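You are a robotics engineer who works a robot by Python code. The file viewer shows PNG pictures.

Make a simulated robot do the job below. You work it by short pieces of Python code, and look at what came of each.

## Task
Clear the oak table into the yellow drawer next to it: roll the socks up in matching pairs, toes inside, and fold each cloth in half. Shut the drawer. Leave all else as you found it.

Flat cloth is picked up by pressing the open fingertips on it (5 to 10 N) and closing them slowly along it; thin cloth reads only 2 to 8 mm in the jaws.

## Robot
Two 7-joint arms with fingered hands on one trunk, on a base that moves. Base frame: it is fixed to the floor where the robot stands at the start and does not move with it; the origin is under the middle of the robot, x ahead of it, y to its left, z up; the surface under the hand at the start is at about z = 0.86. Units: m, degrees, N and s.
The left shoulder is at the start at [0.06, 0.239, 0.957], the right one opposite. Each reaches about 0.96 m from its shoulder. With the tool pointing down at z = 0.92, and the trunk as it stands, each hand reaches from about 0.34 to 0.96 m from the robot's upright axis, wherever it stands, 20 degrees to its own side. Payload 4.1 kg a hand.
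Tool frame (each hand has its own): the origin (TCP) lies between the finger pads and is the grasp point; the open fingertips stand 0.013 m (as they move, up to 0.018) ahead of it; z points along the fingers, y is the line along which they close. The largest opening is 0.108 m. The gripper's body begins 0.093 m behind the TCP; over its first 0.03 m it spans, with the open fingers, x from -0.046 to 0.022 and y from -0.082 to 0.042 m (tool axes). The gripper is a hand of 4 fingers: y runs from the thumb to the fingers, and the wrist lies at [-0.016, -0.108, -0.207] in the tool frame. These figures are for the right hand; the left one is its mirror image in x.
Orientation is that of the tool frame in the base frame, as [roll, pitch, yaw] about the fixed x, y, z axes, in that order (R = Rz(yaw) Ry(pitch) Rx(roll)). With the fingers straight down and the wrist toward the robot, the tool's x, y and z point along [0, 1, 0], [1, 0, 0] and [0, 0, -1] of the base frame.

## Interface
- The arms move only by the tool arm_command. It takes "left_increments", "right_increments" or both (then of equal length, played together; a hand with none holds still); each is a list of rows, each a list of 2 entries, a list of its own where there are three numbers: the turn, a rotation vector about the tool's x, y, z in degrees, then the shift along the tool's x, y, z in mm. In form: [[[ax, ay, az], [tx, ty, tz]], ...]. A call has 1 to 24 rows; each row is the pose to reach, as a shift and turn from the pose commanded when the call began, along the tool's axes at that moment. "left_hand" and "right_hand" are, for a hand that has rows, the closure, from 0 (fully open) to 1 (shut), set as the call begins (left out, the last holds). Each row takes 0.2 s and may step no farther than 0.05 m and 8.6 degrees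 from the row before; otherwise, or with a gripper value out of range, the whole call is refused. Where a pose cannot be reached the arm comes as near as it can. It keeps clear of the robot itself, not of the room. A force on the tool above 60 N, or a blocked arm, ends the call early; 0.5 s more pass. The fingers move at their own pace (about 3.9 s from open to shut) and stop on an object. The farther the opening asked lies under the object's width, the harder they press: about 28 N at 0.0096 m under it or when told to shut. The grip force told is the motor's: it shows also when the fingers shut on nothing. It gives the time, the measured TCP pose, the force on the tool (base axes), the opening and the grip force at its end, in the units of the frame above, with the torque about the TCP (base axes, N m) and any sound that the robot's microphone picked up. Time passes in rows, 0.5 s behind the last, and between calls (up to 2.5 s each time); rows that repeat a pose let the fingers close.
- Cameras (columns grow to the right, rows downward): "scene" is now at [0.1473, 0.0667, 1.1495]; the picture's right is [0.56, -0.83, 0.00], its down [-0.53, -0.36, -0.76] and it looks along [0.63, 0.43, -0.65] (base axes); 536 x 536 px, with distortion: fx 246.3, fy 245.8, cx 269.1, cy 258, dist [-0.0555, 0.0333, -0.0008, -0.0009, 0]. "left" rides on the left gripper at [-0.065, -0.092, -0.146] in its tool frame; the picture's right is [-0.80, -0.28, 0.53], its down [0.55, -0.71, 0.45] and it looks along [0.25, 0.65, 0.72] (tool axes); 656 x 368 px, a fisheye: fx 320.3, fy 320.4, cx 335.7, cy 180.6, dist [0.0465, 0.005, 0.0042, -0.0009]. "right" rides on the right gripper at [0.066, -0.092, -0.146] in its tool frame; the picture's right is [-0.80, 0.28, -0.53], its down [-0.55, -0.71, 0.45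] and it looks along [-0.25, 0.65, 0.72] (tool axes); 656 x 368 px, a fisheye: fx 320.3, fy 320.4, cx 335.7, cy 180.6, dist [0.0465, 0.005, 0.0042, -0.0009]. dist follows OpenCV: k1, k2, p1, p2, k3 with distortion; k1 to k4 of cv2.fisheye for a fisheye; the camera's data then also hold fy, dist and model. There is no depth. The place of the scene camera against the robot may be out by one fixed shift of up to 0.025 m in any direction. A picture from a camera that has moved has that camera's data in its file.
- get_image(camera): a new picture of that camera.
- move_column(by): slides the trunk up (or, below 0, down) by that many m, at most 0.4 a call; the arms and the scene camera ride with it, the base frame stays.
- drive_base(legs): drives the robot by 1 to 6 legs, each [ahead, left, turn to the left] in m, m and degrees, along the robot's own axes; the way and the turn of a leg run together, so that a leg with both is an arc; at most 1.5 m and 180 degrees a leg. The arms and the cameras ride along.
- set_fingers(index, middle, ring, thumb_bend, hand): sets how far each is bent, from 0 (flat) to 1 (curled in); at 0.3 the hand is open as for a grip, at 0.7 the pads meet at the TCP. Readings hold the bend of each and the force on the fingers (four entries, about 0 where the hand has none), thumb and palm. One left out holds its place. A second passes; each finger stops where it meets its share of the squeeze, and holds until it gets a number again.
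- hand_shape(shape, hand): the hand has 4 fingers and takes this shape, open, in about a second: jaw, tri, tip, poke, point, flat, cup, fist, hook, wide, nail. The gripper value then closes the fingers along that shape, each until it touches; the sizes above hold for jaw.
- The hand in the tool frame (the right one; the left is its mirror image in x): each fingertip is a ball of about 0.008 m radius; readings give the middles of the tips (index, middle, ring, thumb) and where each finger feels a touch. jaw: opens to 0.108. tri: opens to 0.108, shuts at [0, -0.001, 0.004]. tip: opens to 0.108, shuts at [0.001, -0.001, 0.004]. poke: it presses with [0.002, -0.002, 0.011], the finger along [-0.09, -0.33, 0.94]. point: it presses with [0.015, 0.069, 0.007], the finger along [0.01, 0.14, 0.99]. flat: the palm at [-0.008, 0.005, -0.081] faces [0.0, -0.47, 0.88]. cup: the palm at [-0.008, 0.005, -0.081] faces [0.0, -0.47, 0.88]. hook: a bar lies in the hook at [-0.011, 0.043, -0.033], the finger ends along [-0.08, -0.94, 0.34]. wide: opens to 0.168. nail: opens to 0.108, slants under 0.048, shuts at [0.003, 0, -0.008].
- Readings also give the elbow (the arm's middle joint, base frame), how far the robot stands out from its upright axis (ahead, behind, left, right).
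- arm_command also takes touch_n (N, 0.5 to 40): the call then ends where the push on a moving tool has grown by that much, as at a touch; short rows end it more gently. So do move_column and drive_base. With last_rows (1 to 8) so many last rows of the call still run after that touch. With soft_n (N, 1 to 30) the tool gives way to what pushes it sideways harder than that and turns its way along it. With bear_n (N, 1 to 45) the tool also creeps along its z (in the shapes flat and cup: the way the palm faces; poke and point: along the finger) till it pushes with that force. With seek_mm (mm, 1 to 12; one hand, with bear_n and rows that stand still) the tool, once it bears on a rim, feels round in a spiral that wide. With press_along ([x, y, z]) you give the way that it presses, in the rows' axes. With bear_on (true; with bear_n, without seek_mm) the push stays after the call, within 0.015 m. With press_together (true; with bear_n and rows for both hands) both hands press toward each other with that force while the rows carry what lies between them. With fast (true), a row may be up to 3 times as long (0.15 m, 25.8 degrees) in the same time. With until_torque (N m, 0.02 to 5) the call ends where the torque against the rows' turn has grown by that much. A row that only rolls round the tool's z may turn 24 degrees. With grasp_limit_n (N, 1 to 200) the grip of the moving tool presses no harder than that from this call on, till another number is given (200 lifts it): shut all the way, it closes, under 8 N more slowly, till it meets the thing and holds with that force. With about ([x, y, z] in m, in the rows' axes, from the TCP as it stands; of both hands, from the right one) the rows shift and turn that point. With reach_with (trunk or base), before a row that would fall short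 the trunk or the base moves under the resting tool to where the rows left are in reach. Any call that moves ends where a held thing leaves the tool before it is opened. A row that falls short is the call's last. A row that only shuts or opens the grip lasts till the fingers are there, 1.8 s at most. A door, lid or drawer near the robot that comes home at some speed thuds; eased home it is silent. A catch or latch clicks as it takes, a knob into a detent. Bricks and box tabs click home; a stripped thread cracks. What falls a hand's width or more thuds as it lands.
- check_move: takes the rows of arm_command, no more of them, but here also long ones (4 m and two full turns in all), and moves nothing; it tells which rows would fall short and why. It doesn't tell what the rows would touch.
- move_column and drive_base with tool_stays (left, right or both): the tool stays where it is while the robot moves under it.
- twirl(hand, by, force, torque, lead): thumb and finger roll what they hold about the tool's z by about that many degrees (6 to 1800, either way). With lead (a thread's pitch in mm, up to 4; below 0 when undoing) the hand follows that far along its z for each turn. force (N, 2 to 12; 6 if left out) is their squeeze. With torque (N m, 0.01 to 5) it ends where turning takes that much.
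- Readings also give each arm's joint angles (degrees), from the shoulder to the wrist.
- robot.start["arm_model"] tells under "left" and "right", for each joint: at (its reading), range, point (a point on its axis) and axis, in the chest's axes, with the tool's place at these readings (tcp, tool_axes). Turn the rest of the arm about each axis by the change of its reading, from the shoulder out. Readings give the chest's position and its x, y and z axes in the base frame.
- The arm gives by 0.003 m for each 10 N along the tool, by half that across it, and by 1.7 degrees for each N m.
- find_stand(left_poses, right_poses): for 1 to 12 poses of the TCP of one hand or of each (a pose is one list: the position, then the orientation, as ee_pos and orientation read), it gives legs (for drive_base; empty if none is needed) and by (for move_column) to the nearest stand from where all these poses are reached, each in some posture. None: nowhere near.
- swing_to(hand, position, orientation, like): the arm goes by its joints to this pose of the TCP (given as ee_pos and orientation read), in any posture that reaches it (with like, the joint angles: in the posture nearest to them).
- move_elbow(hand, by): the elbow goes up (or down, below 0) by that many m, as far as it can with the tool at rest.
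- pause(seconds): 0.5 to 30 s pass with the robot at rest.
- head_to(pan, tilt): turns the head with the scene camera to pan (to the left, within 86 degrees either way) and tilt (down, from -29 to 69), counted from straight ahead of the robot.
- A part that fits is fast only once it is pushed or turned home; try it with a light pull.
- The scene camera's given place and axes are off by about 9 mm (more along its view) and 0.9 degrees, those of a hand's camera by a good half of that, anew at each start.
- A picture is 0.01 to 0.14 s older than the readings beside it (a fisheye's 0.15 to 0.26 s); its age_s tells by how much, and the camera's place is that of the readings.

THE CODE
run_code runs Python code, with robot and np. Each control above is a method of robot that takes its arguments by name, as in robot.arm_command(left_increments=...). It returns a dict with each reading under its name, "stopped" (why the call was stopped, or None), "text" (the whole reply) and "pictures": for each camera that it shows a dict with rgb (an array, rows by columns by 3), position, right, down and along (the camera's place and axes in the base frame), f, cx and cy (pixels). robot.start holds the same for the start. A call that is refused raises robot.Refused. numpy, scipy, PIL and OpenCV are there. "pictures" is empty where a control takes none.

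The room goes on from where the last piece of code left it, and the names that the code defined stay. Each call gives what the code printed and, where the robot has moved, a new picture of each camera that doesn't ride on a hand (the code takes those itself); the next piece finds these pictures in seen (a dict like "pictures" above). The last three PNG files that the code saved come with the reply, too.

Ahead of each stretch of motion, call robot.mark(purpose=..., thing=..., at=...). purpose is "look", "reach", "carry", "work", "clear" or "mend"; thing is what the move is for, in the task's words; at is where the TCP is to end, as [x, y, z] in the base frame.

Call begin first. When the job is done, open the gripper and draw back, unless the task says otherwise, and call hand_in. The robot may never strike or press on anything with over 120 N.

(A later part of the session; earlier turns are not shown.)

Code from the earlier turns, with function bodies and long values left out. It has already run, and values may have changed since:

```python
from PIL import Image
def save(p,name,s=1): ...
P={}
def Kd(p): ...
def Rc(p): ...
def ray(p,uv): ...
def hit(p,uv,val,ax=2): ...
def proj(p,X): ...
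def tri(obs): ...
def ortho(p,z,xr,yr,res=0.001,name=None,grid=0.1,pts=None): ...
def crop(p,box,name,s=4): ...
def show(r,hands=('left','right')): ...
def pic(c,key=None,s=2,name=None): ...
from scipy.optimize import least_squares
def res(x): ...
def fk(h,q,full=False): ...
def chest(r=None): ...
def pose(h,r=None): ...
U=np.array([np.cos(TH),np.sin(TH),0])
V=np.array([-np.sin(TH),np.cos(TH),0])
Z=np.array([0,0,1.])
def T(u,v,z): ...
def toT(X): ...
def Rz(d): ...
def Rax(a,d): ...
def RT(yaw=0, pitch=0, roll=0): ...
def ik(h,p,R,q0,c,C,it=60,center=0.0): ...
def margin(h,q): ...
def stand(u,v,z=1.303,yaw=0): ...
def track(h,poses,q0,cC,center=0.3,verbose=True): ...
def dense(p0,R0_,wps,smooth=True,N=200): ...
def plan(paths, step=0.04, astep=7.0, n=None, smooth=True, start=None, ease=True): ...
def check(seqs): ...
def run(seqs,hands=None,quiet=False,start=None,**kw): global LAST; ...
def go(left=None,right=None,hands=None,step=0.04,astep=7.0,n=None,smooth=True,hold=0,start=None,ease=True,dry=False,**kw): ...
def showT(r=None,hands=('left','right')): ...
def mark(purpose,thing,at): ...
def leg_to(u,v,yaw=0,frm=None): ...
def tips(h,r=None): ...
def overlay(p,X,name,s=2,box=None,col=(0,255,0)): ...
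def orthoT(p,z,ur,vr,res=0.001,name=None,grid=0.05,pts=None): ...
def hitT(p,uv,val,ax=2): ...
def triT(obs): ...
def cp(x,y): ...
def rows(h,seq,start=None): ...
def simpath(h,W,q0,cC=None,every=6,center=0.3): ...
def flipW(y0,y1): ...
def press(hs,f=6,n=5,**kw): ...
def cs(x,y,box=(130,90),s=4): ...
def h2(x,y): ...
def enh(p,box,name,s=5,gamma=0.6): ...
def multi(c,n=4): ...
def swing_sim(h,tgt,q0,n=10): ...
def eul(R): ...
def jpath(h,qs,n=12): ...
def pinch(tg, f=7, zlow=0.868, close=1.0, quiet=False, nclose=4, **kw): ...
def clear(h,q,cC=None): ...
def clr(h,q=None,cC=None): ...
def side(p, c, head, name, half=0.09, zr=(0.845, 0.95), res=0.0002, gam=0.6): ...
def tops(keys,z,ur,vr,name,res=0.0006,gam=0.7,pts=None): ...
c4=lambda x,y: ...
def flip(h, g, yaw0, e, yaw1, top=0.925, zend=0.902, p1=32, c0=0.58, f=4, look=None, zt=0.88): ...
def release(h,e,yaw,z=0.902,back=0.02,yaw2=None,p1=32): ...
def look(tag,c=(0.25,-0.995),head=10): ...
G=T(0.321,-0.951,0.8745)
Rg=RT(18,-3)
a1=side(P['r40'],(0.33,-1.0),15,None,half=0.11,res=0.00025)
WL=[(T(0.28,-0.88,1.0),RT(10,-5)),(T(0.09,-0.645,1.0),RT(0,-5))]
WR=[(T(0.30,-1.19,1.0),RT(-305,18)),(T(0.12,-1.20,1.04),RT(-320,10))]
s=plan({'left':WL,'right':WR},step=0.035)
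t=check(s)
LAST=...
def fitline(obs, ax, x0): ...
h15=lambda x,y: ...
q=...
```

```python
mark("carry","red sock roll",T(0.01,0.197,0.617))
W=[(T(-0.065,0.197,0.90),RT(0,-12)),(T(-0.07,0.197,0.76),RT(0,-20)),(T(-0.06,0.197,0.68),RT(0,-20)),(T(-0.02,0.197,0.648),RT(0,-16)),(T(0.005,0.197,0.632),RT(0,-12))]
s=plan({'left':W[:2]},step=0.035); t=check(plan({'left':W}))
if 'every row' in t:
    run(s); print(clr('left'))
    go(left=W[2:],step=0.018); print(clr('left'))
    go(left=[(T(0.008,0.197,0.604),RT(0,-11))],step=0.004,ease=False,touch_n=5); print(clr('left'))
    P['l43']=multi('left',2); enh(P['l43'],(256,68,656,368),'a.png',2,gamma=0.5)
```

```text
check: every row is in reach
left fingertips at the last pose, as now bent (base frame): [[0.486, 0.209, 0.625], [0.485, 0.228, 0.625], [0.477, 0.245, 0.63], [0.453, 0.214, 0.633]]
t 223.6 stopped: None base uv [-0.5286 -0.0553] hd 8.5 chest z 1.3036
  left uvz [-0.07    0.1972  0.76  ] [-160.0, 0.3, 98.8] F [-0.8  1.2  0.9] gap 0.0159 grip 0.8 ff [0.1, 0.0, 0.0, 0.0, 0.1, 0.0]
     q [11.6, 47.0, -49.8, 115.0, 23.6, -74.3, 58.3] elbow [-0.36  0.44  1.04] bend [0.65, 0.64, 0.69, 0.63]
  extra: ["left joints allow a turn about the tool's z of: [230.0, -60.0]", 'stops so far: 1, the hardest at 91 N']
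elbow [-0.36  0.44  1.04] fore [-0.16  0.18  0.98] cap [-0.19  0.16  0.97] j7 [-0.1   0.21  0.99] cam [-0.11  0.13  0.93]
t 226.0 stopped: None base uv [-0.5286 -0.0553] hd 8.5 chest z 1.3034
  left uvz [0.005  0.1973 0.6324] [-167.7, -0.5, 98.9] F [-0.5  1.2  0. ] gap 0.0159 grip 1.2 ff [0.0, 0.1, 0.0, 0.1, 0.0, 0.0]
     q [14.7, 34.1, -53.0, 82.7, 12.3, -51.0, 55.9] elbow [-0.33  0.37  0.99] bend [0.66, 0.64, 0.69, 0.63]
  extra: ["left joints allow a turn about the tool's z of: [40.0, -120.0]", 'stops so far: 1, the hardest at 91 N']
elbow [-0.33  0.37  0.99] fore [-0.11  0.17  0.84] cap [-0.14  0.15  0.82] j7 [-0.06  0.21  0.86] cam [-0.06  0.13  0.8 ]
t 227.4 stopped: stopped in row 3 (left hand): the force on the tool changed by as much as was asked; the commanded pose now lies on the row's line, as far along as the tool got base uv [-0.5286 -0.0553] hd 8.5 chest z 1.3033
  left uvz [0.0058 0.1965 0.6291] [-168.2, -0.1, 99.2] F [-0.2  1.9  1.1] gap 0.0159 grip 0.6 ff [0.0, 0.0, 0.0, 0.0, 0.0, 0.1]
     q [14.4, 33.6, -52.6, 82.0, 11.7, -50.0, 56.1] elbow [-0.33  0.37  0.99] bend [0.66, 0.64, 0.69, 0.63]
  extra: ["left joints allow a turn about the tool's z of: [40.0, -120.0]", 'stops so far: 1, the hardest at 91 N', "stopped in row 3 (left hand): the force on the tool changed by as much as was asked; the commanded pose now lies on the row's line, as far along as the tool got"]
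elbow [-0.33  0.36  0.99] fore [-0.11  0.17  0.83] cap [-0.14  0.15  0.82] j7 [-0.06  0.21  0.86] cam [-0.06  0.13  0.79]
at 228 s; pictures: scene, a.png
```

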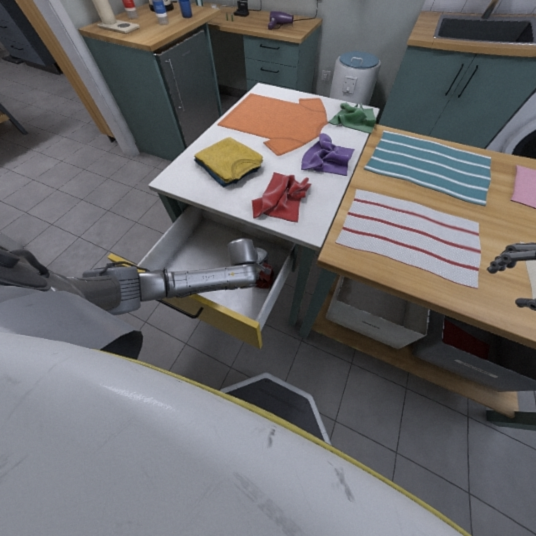

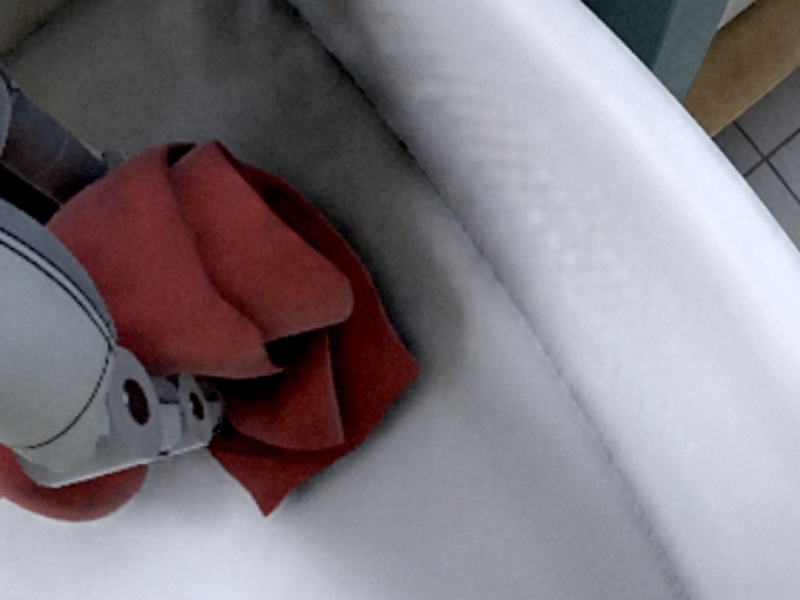

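```python
c2=lambda x,y:[256+(x+.5)/2-.5,68+(y+.5)/2-.5]
for v_ in (0.108,0.112,0.116): print(v_,hitT(P['l43'],[c2(410,150),c2(545,355),c2(685,590),c2(290,5)],v_,ax=1))
print(hitT(P['l43'],[c2(420,372),c2(267,516)],0.612))
mark("clear","red sock roll",T(-0.07,0.197,0.95))
p0,Ra=pose('left')
go(left=[(p0+0.003*Z,RT(0,-7))],n=2,hold=1,hands={'left':0.2}); print(clr('left'))
P['l44']=multi('left',2); enh(P['l44'],(256,68,656,368),'a.png',2,gamma=0.5)
```

```text
0.108 [[ 0.0131  0.108   0.6375]
 [-0.0467  0.108   0.6276]
 [-0.1093  0.108   0.6357]
 [ 0.0789  0.108   0.6319]]
0.112 [[ 0.0012  0.112   0.6651]
 [-0.0479  0.112   0.657 ]
 [-0.0992  0.112   0.6636]
 [ 0.0551  0.112   0.6605]]
0.116 [[-0.0107  0.116   0.6927]
 [-0.049   0.116   0.6864]
 [-0.089   0.116   0.6916]
 [ 0.0314  0.116   0.6892]]
[[-0.032   0.1366  0.612 ]
 [-0.0466  0.1933  0.612 ]]
t 229.0 stopped: None base uv [-0.5286 -0.0553] hd 8.5 chest z 1.3033
  left uvz [0.0055 0.1969 0.6318] [-173.3, -0.2, 99.1] F [-1.   1.   1.6] gap 0.0874 grip 0.0 ff [0.0, 0.0, 0.1, 0.0, 0.1, 0.0]
     q [11.2, 33.1, -50.9, 82.8, 3.6, -46.7, 59.0] elbow [-0.35  0.36  0.98] bend [0.37, 0.33, 0.38, 0.39]
  extra: ["left joints allow a turn about the tool's z of: [50.0, -130.0]", 'stops so far: 1, the hardest at 91 N']
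elbow [-0.35  0.36  0.98] fore [-0.13  0.18  0.82] cap [-0.16  0.15  0.8 ] j7 [-0.08  0.21  0.85] cam [-0.07  0.13  0.79]
at 230 s; pictures: scene, a.png
```

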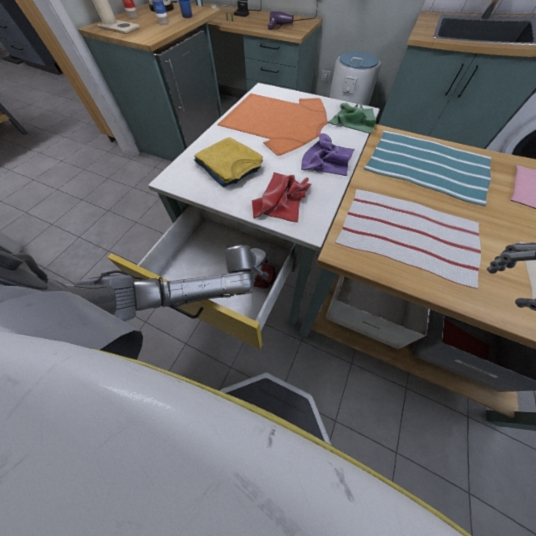

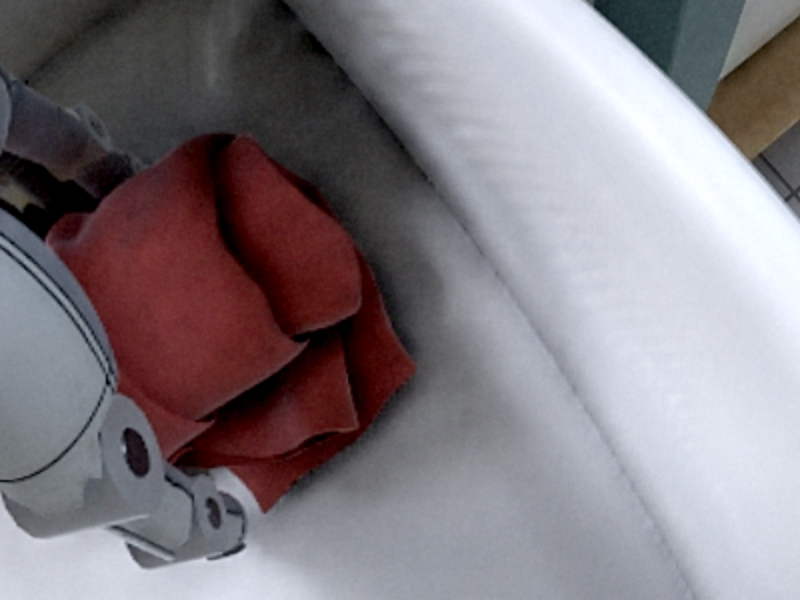

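```python
W=[(T(0.0,0.197,0.665),RT(0,-10)),(T(-0.015,0.197,0.695),RT(0,-14)),(T(-0.06,0.2,0.745),RT(0,-20)),(T(-0.075,0.21,0.86),RT(0,-15)),(T(-0.03,0.25,1.0),RT(0,0))]
s=plan({'left':W[:3]},step=0.02); t=check(plan({'left':W}))
if 'every row' in t:
    run(s,quiet=True); P['l45']=multi('left',1); enh(P['l45'],(256,68,656,368),'a.png',2,gamma=0.5)
    go(left=W[3:],hands={'left':0.5}); print(clr('left'))
    P['s45']=multi('scene',3); enh(P['s45'],(200,215,320,335),'b.png',6,gamma=0.5)
```

```text
check: every row is in reach
left fingertips at the last pose, as now bent (base frame): [[0.481, 0.264, 0.995], [0.478, 0.282, 0.995], [0.475, 0.299, 0.999], [0.378, 0.263, 0.998]]
t 234.4 stopped: None base uv [-0.5286 -0.0553] hd 8.5 chest z 1.3026
  left uvz [-0.0301  0.2507  0.9995] [-179.8, 0.1, 99.2] F [-0.1  0.6  0.1] gap 0.0539 grip 0.1 ff [0.0, 0.0, 0.1, 0.1, 0.0, 0.1]
     q [12.1, 65.3, -30.3, 141.8, 29.0, -81.1, 63.3] elbow [-0.36  0.52  1.14] bend [0.5, 0.5, 0.5, 0.5]
  extra: ["left joints allow a turn about the tool's z of: [250.0, -40.0]", 'stops so far: 1, the hardest at 91 N']
elbow [-0.36  0.52  1.14] fore [-0.19  0.24  1.17] cap [-0.22  0.21  1.15] j7 [-0.14  0.26  1.21] cam [-0.12  0.18  1.15]
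at 234 s; pictures: scene, a.png, b.png
```

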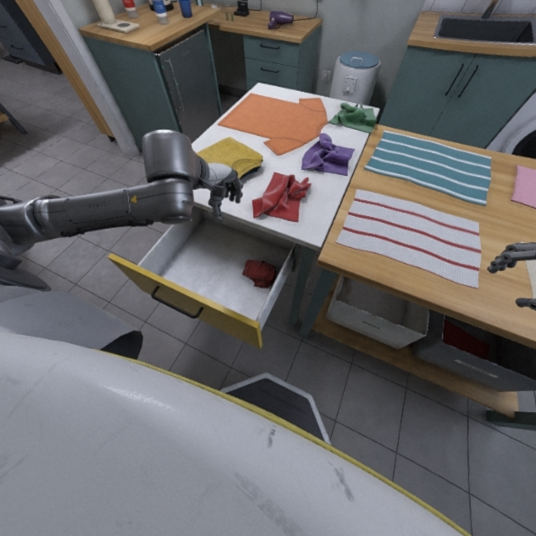

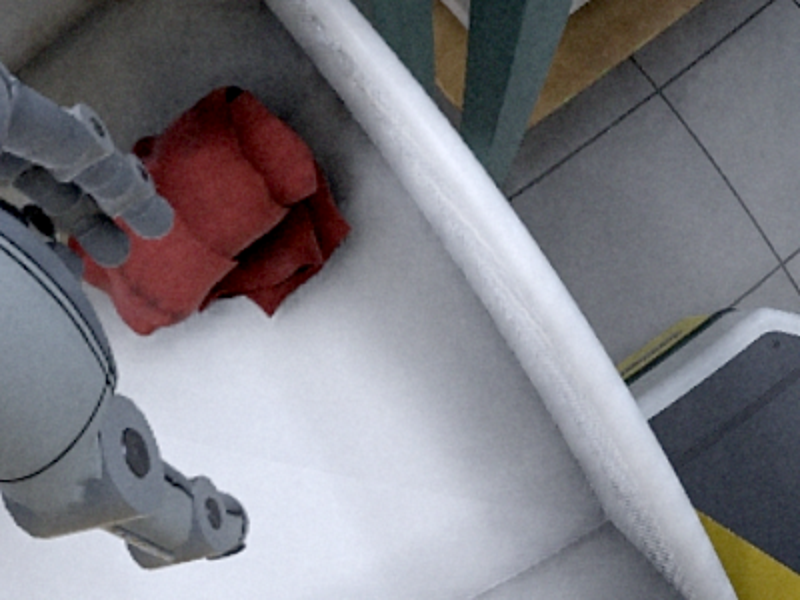

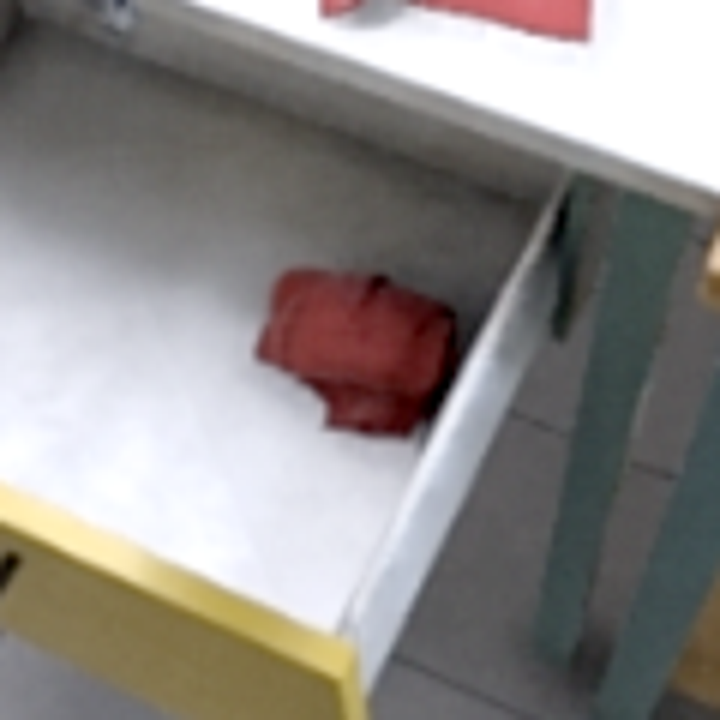

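```python
print('floor',triT([(P['l43'],c2(267,516)),(P['l45'],c2(272,316)),(P['s45'],[200+326/6,215+429/6])]),triT([(P['l43'],c2(420,372)),(P['l45'],c2(350,229))]))
mark("reach","grey socks",T(0.49,-1.03,0.88))
b=LAST['robot x, y, heading']; m=T(-0.42,-0.55,0)
LAST=robot.drive_base(legs=[leg_to(-0.42,-0.55),leg_to(-0.32,-0.88,frm=[m[0],m[1],9.0])]); showT()
LAST=robot.move_column(by=-0.06); print(clr('left')); print(clr('right'))
LAST=robot.head_to(pan=0,tilt=45)
P['s46']=multi('scene',4); P['r46']=multi('right',2)
tops(['s46'],0.862,(0.0,0.82),(-1.16,-0.5),'o.png',0.0008)
```

```text
floor (array([-0.046 ,  0.1943,  0.6091]), [0.0006, 0.0025, 0.0021]) (array([-0.0334,  0.137 ,  0.6256]), [0.0009, 0.0009])
t 239.9 stopped: None base uv [-0.3195 -0.8906] hd 9.1 chest z 1.3026
  left uvz [ 0.1707 -0.5747  0.9995] [-179.8, 0.1, 99.8] F [-0.7  0.9  0.1] gap 0.0539 grip 0.1 ff [0.1, 0.0, 0.0, 0.0, 0.0, 0.0]
     q [12.1, 65.3, -30.3, 141.8, 29.0, -81.2, 63.3] elbow [-0.16 -0.31  1.14] bend [0.5, 0.5, 0.5, 0.5]
  right uvz [ 0.1938 -1.1888  1.0403] [170.0, 0.1, 139.1] F [-0.6  0.7 -0.4] gap 0.0544 grip 0.1 ff [0.0, 0.0, 0.1, 0.0, 0.0, 0.0]
     q [87.6, 94.3, -125.6, 126.0, -10.7, -5.8, 93.9] elbow [-0.12 -1.48  1.41] bend [0.5, 0.5, 0.5, 0.5]
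  extra: ['stops so far: 1, the hardest at 91 N']
elbow [-0.16 -0.31  1.08] fore [ 0.01 -0.59  1.11] cap [-0.02 -0.61  1.09] j7 [ 0.06 -0.56  1.15] cam [ 0.08 -0.64  1.09]
elbow [-0.12 -1.48  1.35] fore [ 0.06 -1.33  1.12] cap [ 0.04 -1.35  1.09] j7 [ 0.09 -1.29  1.17] cam [ 0.06 -1.21  1.11]
at 242 s; pictures: scene, o.png
```

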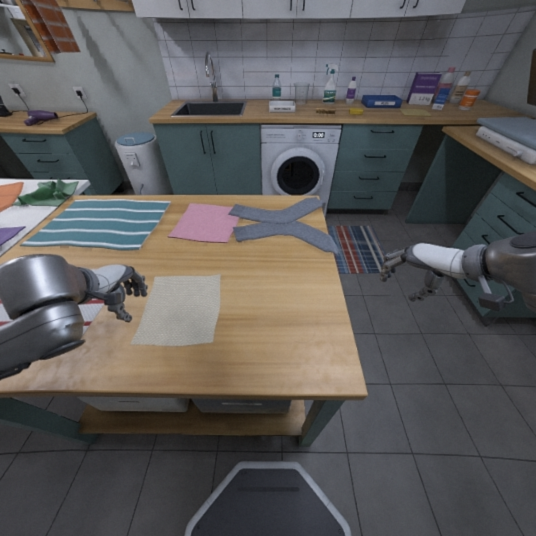

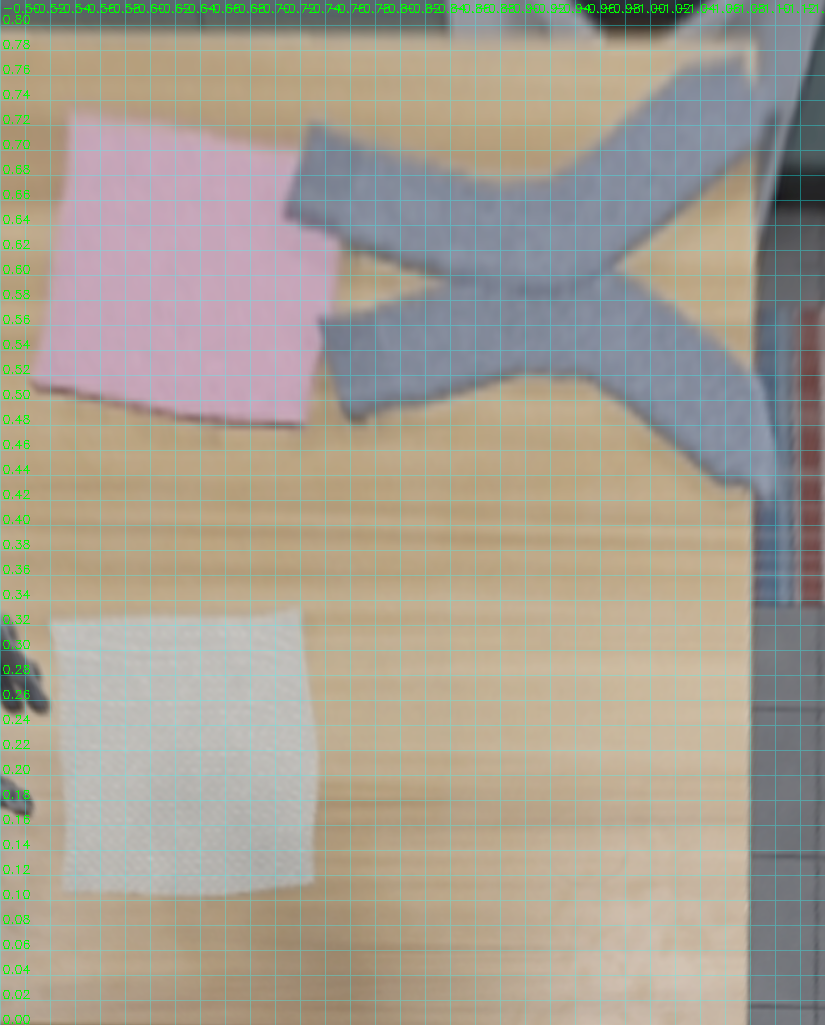

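```python
def touchdown(tg,f=5):
    a={h:[(np.r_[p[:2],p[2]+0.004],R),(np.r_[p[:2],p[2]-0.009],R)] for h,(p,R) in tg.items()}
    go(**a,step=0.004,ease=False,smooth=False,touch_n=f,quiet=True)
    print('touch',[np.round(toT(pose(h)[0]),4) for h in tg],'stopped' if LAST['stopped'] else 'NO TOUCH')
G=T(0.517,-1.04,0.875); Rg=RT(50,0)
W=[(T(0.40,-1.10,0.96),RT(48,5)),(G+0.012*Z,Rg)]
D=[(T(0.45,-1.015,0.874),RT(45,0)),(T(0.32,-0.99,0.874),RT(30,0)),(T(0.19,-0.99,0.874),RT(14,0))]
t=check(plan({'right':W+D}))
if 'every row' in t:
    mark("reach","grey sock",G); go(right=W,step=0.035); print(clr('right'))
    P['r47']=multi('right',1); overlay(P['r47'],[x-0.018*Z for x in tips('right')],'a.png',2)
```

```text
check: every row is in reach
right fingertips at the last pose, as now bent (base frame): [[0.868, -0.906, 0.868], [0.876, -0.924, 0.869], [0.883, -0.939, 0.873], [0.808, -0.945, 0.87]]
t 245.9 stopped: None base uv [-0.3195 -0.8906] hd 9.1 chest z 1.2424
  right uvz [ 0.5178 -1.0408  0.8856] [-180.0, -0.1, 148.9] F [ 0.1  0.9 -0.2] gap 0.0544 grip 0.0 ff [0.0, 0.0, 0.0, 0.1, 0.1, 0.0]
     q [82.7, 29.1, -131.3, 34.0, 6.8, 37.7, 105.7] elbow [ 0.14 -1.2   1.21] bend [0.5, 0.5, 0.5, 0.5]
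  extra: ["right joints allow a turn about the tool's z of: [30.0, 0.0]", 'stops so far: 1, the hardest at 91 N']
elbow [ 0.15 -1.2   1.21] fore [ 0.44 -1.19  1.06] cap [ 0.43 -1.22  1.03] j7 [ 0.46 -1.14  1.09] cam [ 0.41 -1.07  1.03]
at 246 s; pictures: scene, a.png
```

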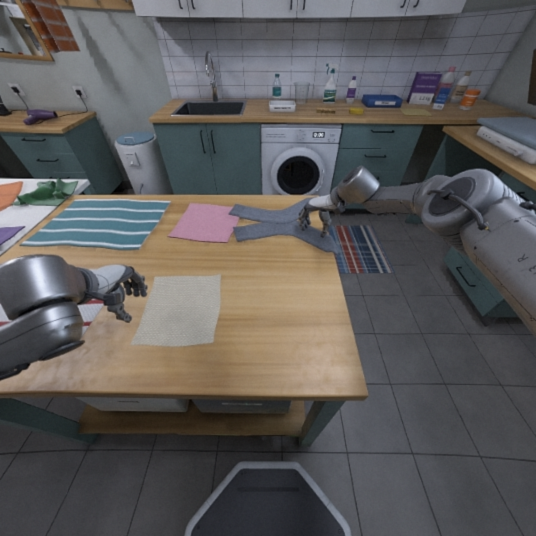

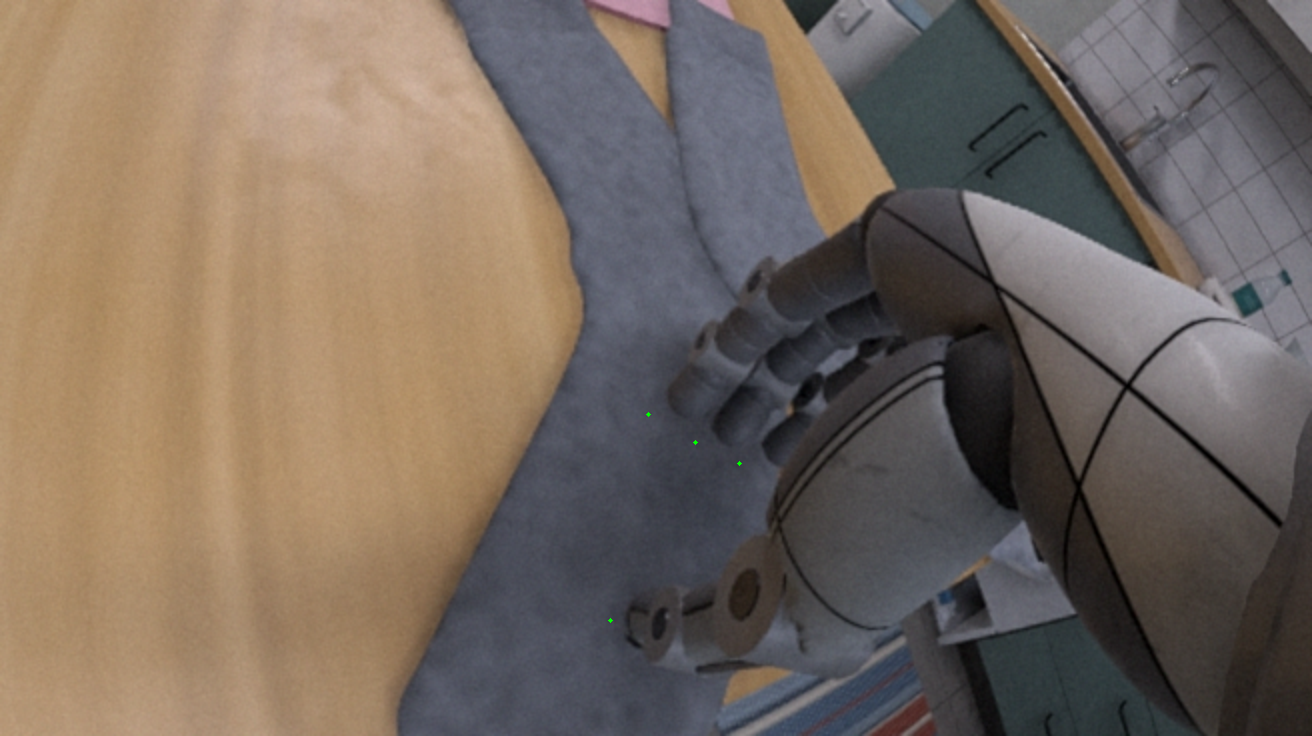

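```python
touchdown({'right':(G,Rg)})
z=pose('right')[0][2]
mark("carry","grey sock",T(0.19,-0.99,z))
go(right=[(T(0.45,-1.02,z),RT(45,0)),(T(0.34,-0.995,z),RT(32,0))],step=0.014,bear_n=4)
P['s48']=multi('scene',2); enh(P['s48'],(160,185,380,345),'b.png',4,gamma=0.8)
```

```text
touch [array([ 0.5175, -1.0394,  0.8745])] stopped
t 250.8 stopped: None base uv [-0.3195 -0.8906] hd 9.1 chest z 1.2428
  right uvz [ 0.3384 -0.9964  0.874 ] [179.8, 0.5, 131.3] F [-0.   0.4  3.4] gap 0.0548 grip 0.1 ff [0.0, 0.0, 0.0, 0.1, 0.0, 0.0]
     q [99.3, 41.8, -140.1, 97.4, -6.6, -15.7, 134.4] elbow [ 0.12 -1.24  1.34] bend [0.5, 0.5, 0.5, 0.49]
  extra: ["right joints allow a turn about the tool's z of: [170.0, -360.0]", 'stops so far: 1, the hardest at 91 N']
at 251 s; pictures: scene, b.png
```

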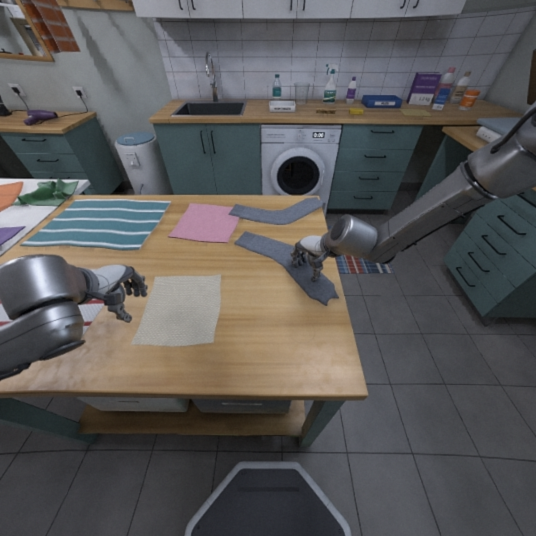

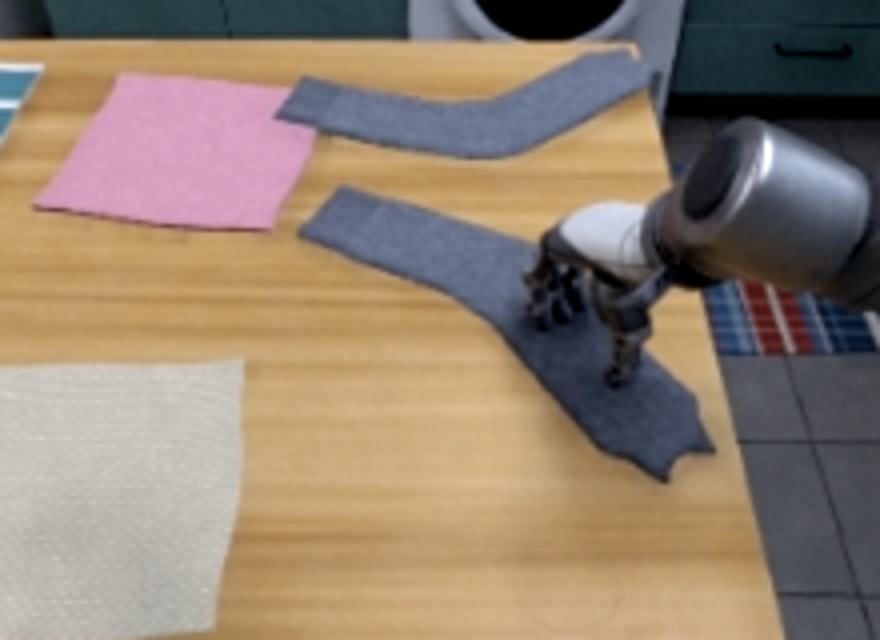

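```python
go(right=[(T(0.215,-0.98,z),RT(16,0))],step=0.014,bear_n=4)
P['s49']=multi('scene',2)
G=T(0.555,-0.94,0.875); Rg=RT(12,0)
W=[(T(0.22,-0.98,0.91),RT(16,0)),(T(0.40,-0.96,0.935),RT(14,0)),(G+0.015*Z,Rg)]
D=[(G,Rg),(T(0.42,-0.97,0.874),RT(12,0))]
t=check(plan({'right':W+D}))
def topv(keys,z,ur,vr,name,res=0.001,gam=0.8,pts=None):
    o=[orthoT(P[k],z,ur,vr,res,grid=0.05,pts=pts) for k in keys]
    Image.fromarray((255*(np.hstack(o)/255.)**gam).astype(np.uint8)).save(name)
topv(['s49'],0.862,(0.0,0.82),(-1.2,-0.5),'o.png')
```

```text
t 253.1 stopped: None base uv [-0.3195 -0.8906] hd 9.1 chest z 1.2428
  right uvz [ 0.2149 -0.9805  0.8745] [179.7, -0.2, 115.1] F [ 0.5 -0.4  5.4] gap 0.0537 grip 0.0 ff [0.0, 0.0, 0.0, 0.1, 0.0, 0.0]
     q [102.4, 39.4, -143.2, 124.8, 5.1, -48.5, 141.9] elbow [ 0.13 -1.23  1.36] bend [0.49, 0.5, 0.5, 0.5]
  extra: ["right joints allow a turn about the tool's z of: [90.0, -360.0]", 'stops so far: 1, the hardest at 91 N']
check: every row is in reach
right fingertips at the last pose, as now bent (base frame): [[1.094, -0.851, 0.865], [1.1, -0.868, 0.865], [1.106, -0.884, 0.87], [1.032, -0.887, 0.867]]
at 253 s; pictures: scene, o.png
```

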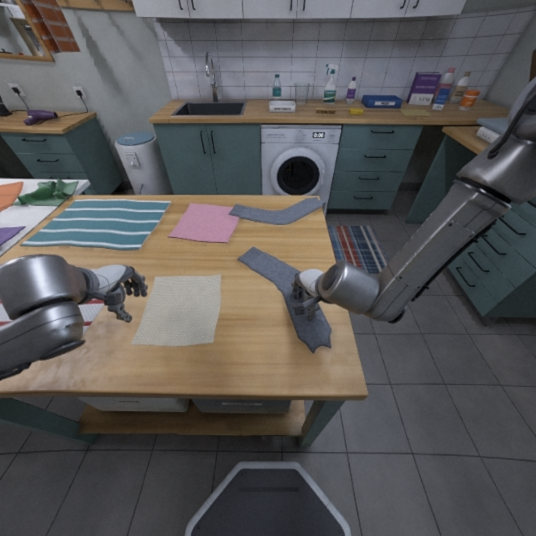

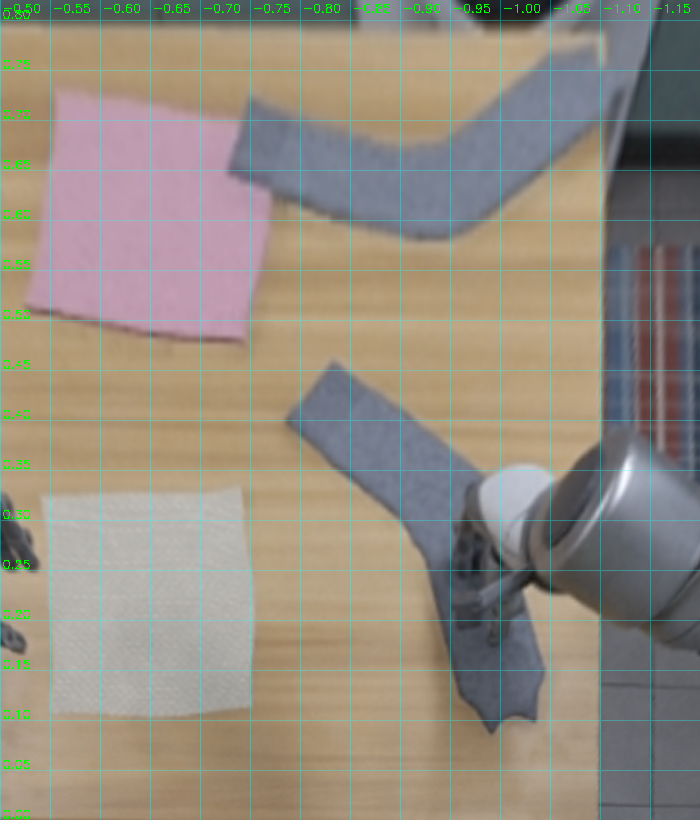

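```python
Gc=T(0.404,-0.842,0.875); yc=50
WL=[(T(0.30,-0.72,0.97),RT(25,0)),(Gc+0.015*Z,RT(yc,0))]
WL2=[(T(0.37,-0.87,0.98),RT(yc,0)),(T(0.30,-0.90,1.14),RT(35,0)),(T(0.26,-0.80,1.22),RT(-30,0)),(T(0.22,-0.66,1.22),RT(-90,0))]
WL3=[(T(0.20,-0.85,1.21),RT(-110,0)),(T(0.19,-1.03,1.16),RT(-120,0)),(T(0.25,-0.9,1.04),RT(-125,0)),(T(0.34,-0.80,0.89),RT(-130,25))]
WR=[(T(0.22,-0.99,0.92),RT(16,0)),(T(0.33,-1.24,0.98),RT(30,5))]
t=check(plan({'right':WR}))
q=simpath('left',[pose('left')]+WL+WL2+WL3,LAST['left_joint angles'],every=6)
```

```text
check: every row is in reach
right fingertips at the last pose, as now bent (base frame): [[1.04, -1.123, 0.975], [1.052, -1.137, 0.975], [1.062, -1.151, 0.98], [0.993, -1.176, 0.972]]
   [ 0.17 -0.57  0.94] [  7.  39. -12. 140.  24. -98.  39.] e0.000 m4 el [-0.17 -0.42  0.95]
   [ 0.28 -0.7   0.97] [ 74.  59. -88. 128.  41. -86. 113.] e0.000 m16 el [ 0.06 -0.41  1.25]
   [ 0.4  -0.83  0.89] [ 82.  24. -97.  82.  57. -87. 130.] e0.000 m28 el [ 0.15 -0.62  1.21]
   [ 0.33 -0.89  1.07] [ 111.   29. -103.  102.   81.  -86.  137.] e0.000 m29 el [ 0.13 -0.65  1.41]
   [ 0.28 -0.88  1.19] [116.  46. -95. 119.  77. -78. 111.] e0.000 m25 el [ 0.09 -0.56  1.47]
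   [ 0.26 -0.8   1.22] [102.  67. -77. 127.  81. -63.  59.] e0.000 m17 el [ 0.04 -0.42  1.41]
   [ 0.23 -0.68  1.22] [ 81.  79. -52. 118. 117. -67. -11.] e0.000 m26 el [-0.02 -0.34  1.35]
   [ 0.21 -0.77  1.22] [ 77.  60. -39. 112. 122. -83. -28.] e0.000 m32 el [ 0.06 -0.41  1.29]
   [ 0.19 -1.02  1.17] [ 88.  28. -52.  98. 112. -77. -28.] e0.000 m38 el [ 0.15 -0.62  1.28]
   [ 0.24 -0.92  1.06] [ 77.  35. -57.  96. 113. -79. -50.] e0.000 m36 el [ 0.14 -0.55  1.22]
   [ 0.31 -0.82  0.93] [ 68.  31. -56.  59. 126. -92. -90.] e0.000 m23 el [ 0.13 -0.56  1.15]
   [ 0.34 -0.8   0.89] [  70.   15.  -35.   21.  106. -110. -110.] e0.007 m5 el [ 0.14 -0.66  1.15]
left worst err 0.007 min margin 4
at 253 s; pictures: scene
```

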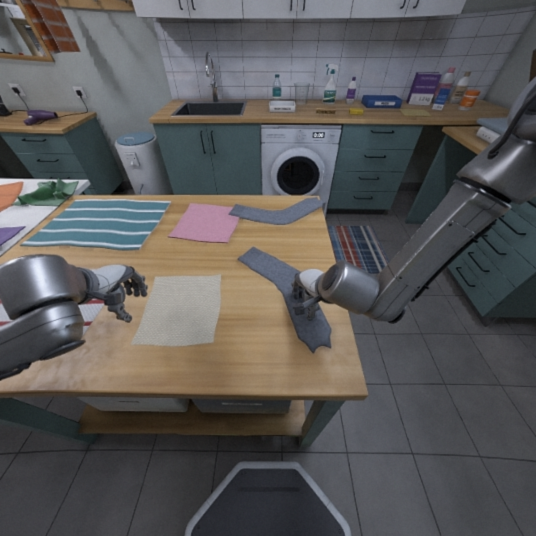

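```python
Gc=T(0.409,-0.847,0.875); Rc_=RT(51,0)
WL=[(T(0.22,-0.61,0.97),RT(8,0)),(T(0.33,-0.75,0.97),RT(32,0)),(Gc+0.014*Z,Rc_)]
WR=[(T(0.22,-0.99,0.925),RT(16,0)),(T(0.28,-1.15,0.97),RT(25,3)),(T(0.33,-1.25,0.98),RT(30,5))]
s=plan({'left':WL,'right':WR},step=0.035); t=check(s)
if 'every row' in t:
    mark("reach","grey sock, cuff",Gc); run(s,hands={'left':0.58,'right':0.0}); print(clr('left'))
    P['l50']=multi('left',1); overlay(P['l50'],[x-0.02*Z for x in tips('left')],'a.png',2)
```

```text
check: every row is in reach
left fingertips at the last pose, as now bent (base frame): [[1.059, -0.728, 0.885], [1.043, -0.718, 0.885], [1.029, -0.708, 0.889], [1.014, -0.782, 0.886]]
right fingertips at the last pose, as now bent (base frame): [[1.042, -1.133, 0.975], [1.053, -1.147, 0.975], [1.064, -1.161, 0.98], [0.994, -1.186, 0.972]]
t 256.6 stopped: None base uv [-0.3195 -0.8906] hd 9.1 chest z 1.2425
  left uvz [ 0.4103 -0.8495  0.8895] [179.8, -0.1, 150.0] F [-1.1  0.5  0.6] gap 0.0457 grip 0.0 ff [0.0, 0.1, 0.0, 0.0, 0.0, 0.0]
     q [57.9, 8.7, -54.1, 69.0, 15.7, -106.5, 104.4] elbow [ 0.09 -0.68  1.05] bend [0.53, 0.53, 0.54, 0.53]
  right uvz [ 0.3316 -1.2505  0.9767] [175.7, -0.2, 128.7] F [-0.9  1.1 -1.3] gap 0.1066 grip 0.0 ff [0.1, 0.1, 0.0, 0.0, 0.0, 0.0]
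     q [100.6, 78.8, -136.6, 106.7, 29.7, -2.1, 74.2] elbow [-0.03 -1.43  1.38] bend [0.31, 0.3, 0.3, 0.24]
  extra: ["left joints allow a turn about the tool's z of: [160.0, -40.0]", "right joints allow a turn about the tool's z of: [150.0, -330.0]", 'stops so far: 1, the hardest at 91 N']
elbow [ 0.1  -0.68  1.05] fore [ 0.28 -0.95  1.06] cap [ 0.25 -0.97  1.03] j7 [ 0.33 -0.93  1.1 ] cam [ 0.4  -0.96  1.04]
at 257 s; pictures: scene, a.png
```

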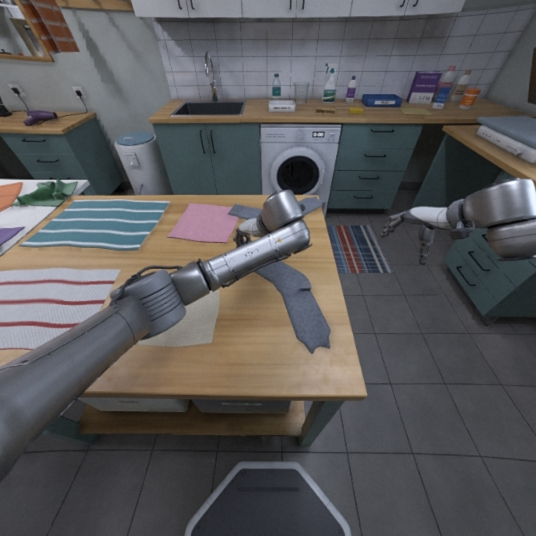

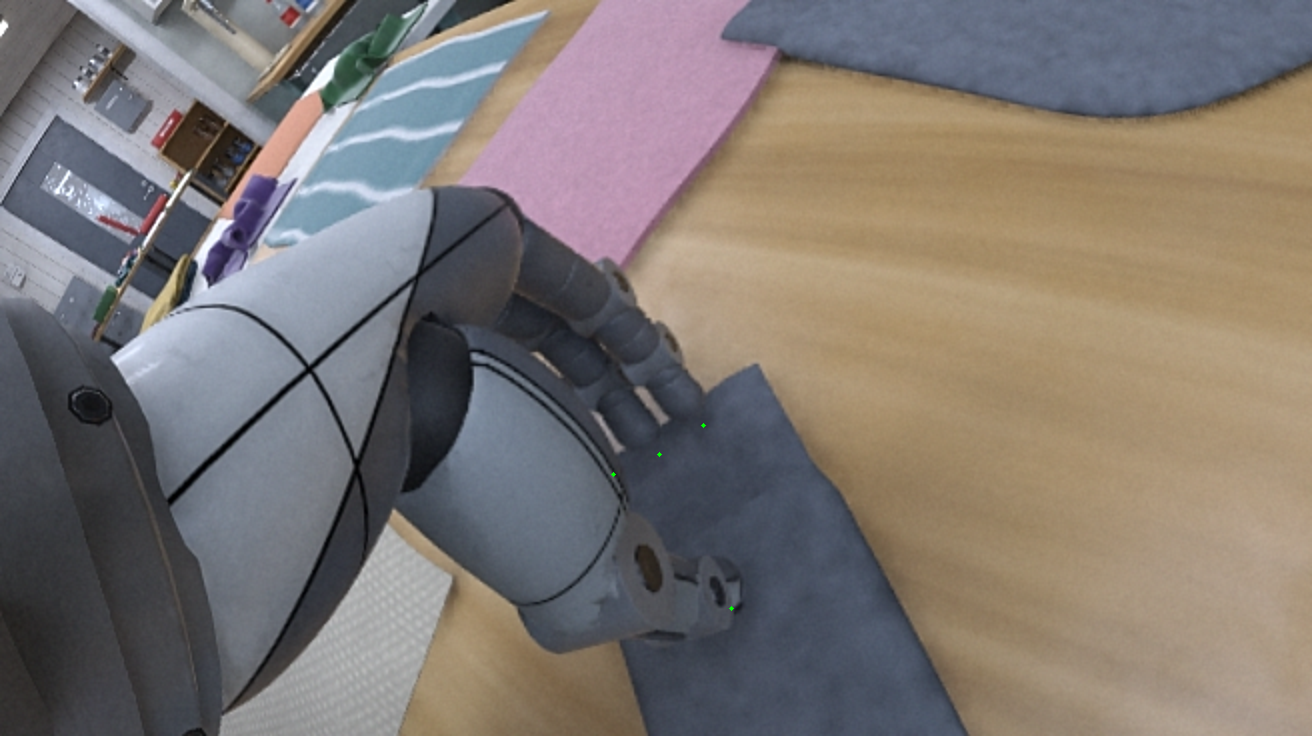

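```python
pinch({'left':(Gc,Rc_)},f=6,quiet=True,grasp_limit_n=20); print('gap',LAST['left_finger_gap'],[t[1] for t in LAST['left_fingertips']])
P['l51']=multi('left',1); enh(P['l51'],(256,148,496,368),'a.png',3)
W=[(T(0.395,-0.86,0.94),RT(45,0)),(T(0.34,-0.88,1.08),RT(20,0)),(T(0.29,-0.84,1.21),RT(-20,0)),(T(0.24,-0.66,1.24),RT(-85,0))]
s=plan({'left':W},step=0.03); t=check(s)
if 'every row' in t:
    mark("carry","grey sock",T(0.34,-0.80,0.89)); run(s); print(clr('left'))
```

```text
touch [array([ 0.409 , -0.8461,  0.8751])] stopped
press [(np.float64(0.8745), 5.9)]
gap 0.0 [0.0046, 0.0028, 0.0008, -0.0095]
check: every row is in reach
left fingertips at the last pose, as now bent (base frame): [[0.832, -0.599, 1.233], [0.848, -0.593, 1.233], [0.865, -0.586, 1.238], [0.834, -0.583, 1.234]]
t 268.7 stopped: None base uv [-0.3195 -0.8906] hd 9.1 chest z 1.2418
  left uvz [ 0.2408 -0.6587  1.2376] [-179.8, 0.1, 13.9] F [0.4 1.  0.3] gap 0.0 grip 20.1 ff [0.0, 0.0, 0.0, 0.1, 0.0, 0.1]
     q [67.8, 67.5, -26.4, 108.5, 118.1, -89.9, -21.8] elbow [ 0.02 -0.36  1.27] bend [0.69, 0.71, 0.72, 0.7]
  extra: ["left joints allow a turn about the tool's z of: [140.0, -230.0]", 'stops so far: 1, the hardest at 91 N']
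elbow [ 0.02 -0.36  1.27] fore [ 0.19 -0.58  1.46] cap [ 0.15 -0.59  1.47] j7 [ 0.24 -0.55  1.45] cam [ 0.17 -0.58  1.39]
at 269 s; pictures: scene, a.png
```

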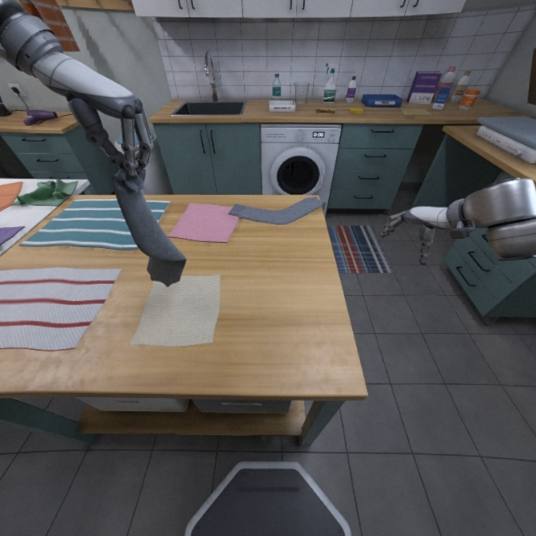

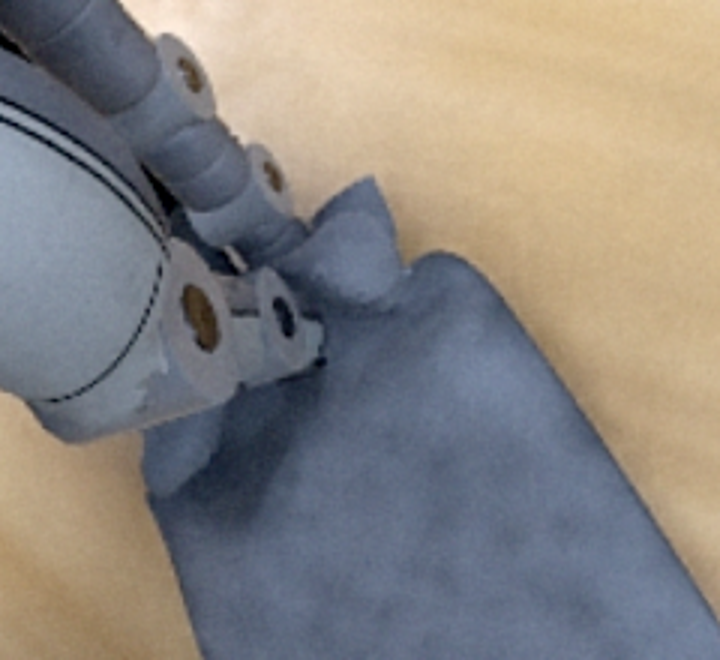

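```python
def hd(a): return np.array([np.cos(np.radians(a)),np.sin(np.radians(a))])
def ftip(f,yaw,z,off=0.061): return (T(*(np.array(f)-off*hd(yaw)),z),RT(yaw,-1.0))
G,Rg=ftip((0.618,-0.933),32,0.875)
W=[(T(0.48,-1.08,0.95),RT(32,0)),(G+0.012*Z,Rg)]
path=lambda z:[ftip((0.55,-0.957),30,z),ftip((0.41,-0.925),12,z),ftip((0.29,-0.878),-8,z),ftip((0.227,-0.858),-14,z)]
t=check(plan({'right':W+path(0.874)}))
if 'every row' in t:
    mark("reach","grey sock",G); go(right=W,step=0.035); print(clr('right'))
    touchdown({'right':(G,Rg)}); z=pose('right')[0][2]
    mark("carry","grey sock",path(z)[-1][0])
    go(right=path(z)[:2],step=0.014,bear_n=5)
    P['s52']=multi('scene',2); topv(['s52'],0.862,(0.1,0.82),(-1.2,-0.6),'o.png')
```

```text
check: right hand would fall short: row 11 (row 11: the arm is stretched; short by 0.01 m and 0.0 degrees; another posture of the arm reaches the last pose; with reach_with the robot looks for a place from which the rows are in reach)
right fingertips at the last pose, as now bent (base frame): [[0.856, -0.782, 0.869], [0.855, -0.8, 0.868], [0.854, -0.819, 0.873], [0.733, -0.787, 0.874]]
at 271 s; pictures: scene
```

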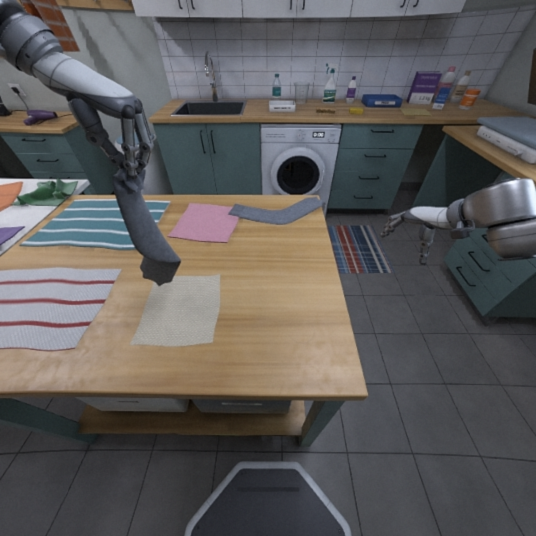

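```python
G,Rg=ftip((0.612,-0.935),18,0.875)
W=[(T(0.47,-1.07,0.95),RT(22,0)),(G+0.012*Z,Rg)]
path=lambda z:[ftip((0.545,-0.958),16,z),ftip((0.405,-0.926),-2,z),ftip((0.285,-0.877),-20,z),ftip((0.223,-0.855),-26,z)]
t=check(plan({'right':W+[(G,Rg)]})); t2=check(plan({'right':W+path(0.874)}))
if 'every row' in t and 'every row' in t2:
    mark("reach","grey sock",G); go(right=W,step=0.035); print(clr('right'))
    touchdown({'right':(G,Rg)}); z=pose('right')[0][2]
    mark("carry","grey sock",path(z)[-1][0])
    go(right=path(z)[:2],step=0.014,bear_n=5)
    P['s52']=multi('scene',2); topv(['s52'],0.862,(0.1,0.82),(-1.2,-0.6),'o.png')
```

```text
check: every row is in reach
right fingertips at the last pose, as now bent (base frame): [[1.244, -0.799, 0.871], [1.253, -0.815, 0.87], [1.261, -0.832, 0.875], [1.142, -0.869, 0.875]]
check: every row is in reach
right fingertips at the last pose, as now bent (base frame): [[0.854, -0.78, 0.869], [0.849, -0.798, 0.868], [0.844, -0.816, 0.873], [0.732, -0.76, 0.874]]
t 274.9 stopped: None base uv [-0.3195 -0.8906] hd 9.1 chest z 1.2423
  right uvz [ 0.5542 -0.9537  0.8886] [-179.0, 0.0, 117.1] F [-0.7  1.  -0.6] gap 0.1066 grip 0.0 ff [0.0, 0.0, 0.1, 0.0, 0.0, 0.0]
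     q [88.1, 17.8, -116.1, 44.3, 100.6, -26.6, 33.6] elbow [ 0.15 -1.11  1.23] bend [0.31, 0.3, 0.3, 0.24]
  extra: ["right joints allow a turn about the tool's z of: [40.0, 0.0]", 'stops so far: 1, the hardest at 91 N']
elbow [ 0.16 -1.11  1.23] fore [ 0.41 -0.96  1.08] cap [ 0.38 -0.93  1.06] j7 [ 0.46 -1.    1.1 ] cam [ 0.45 -0.92  1.04]
touch [array([ 0.5555, -0.9539,  0.8751])] stopped
t 280.7 stopped: None base uv [-0.3195 -0.8906] hd 9.1 chest z 1.2423
  right uvz [ 0.3409 -0.9231  0.874 ] [-179.6, 0.0, 96.8] F [1.9 0.4 4.9] gap 0.104 grip 0.1 ff [0.1, 0.0, 0.0, 0.0, 0.1, 0.0]
     q [89.1, 34.5, -114.9, 104.2, 38.2, -58.3, 118.2] elbow [ 0.14 -1.21  1.27] bend [0.31, 0.3, 0.3, 0.31]
  extra: ["right joints allow a turn about the tool's z of: [100.0, -150.0]", 'stops so far: 1, the hardest at 91 N']
at 281 s; pictures: scene, o.png
```

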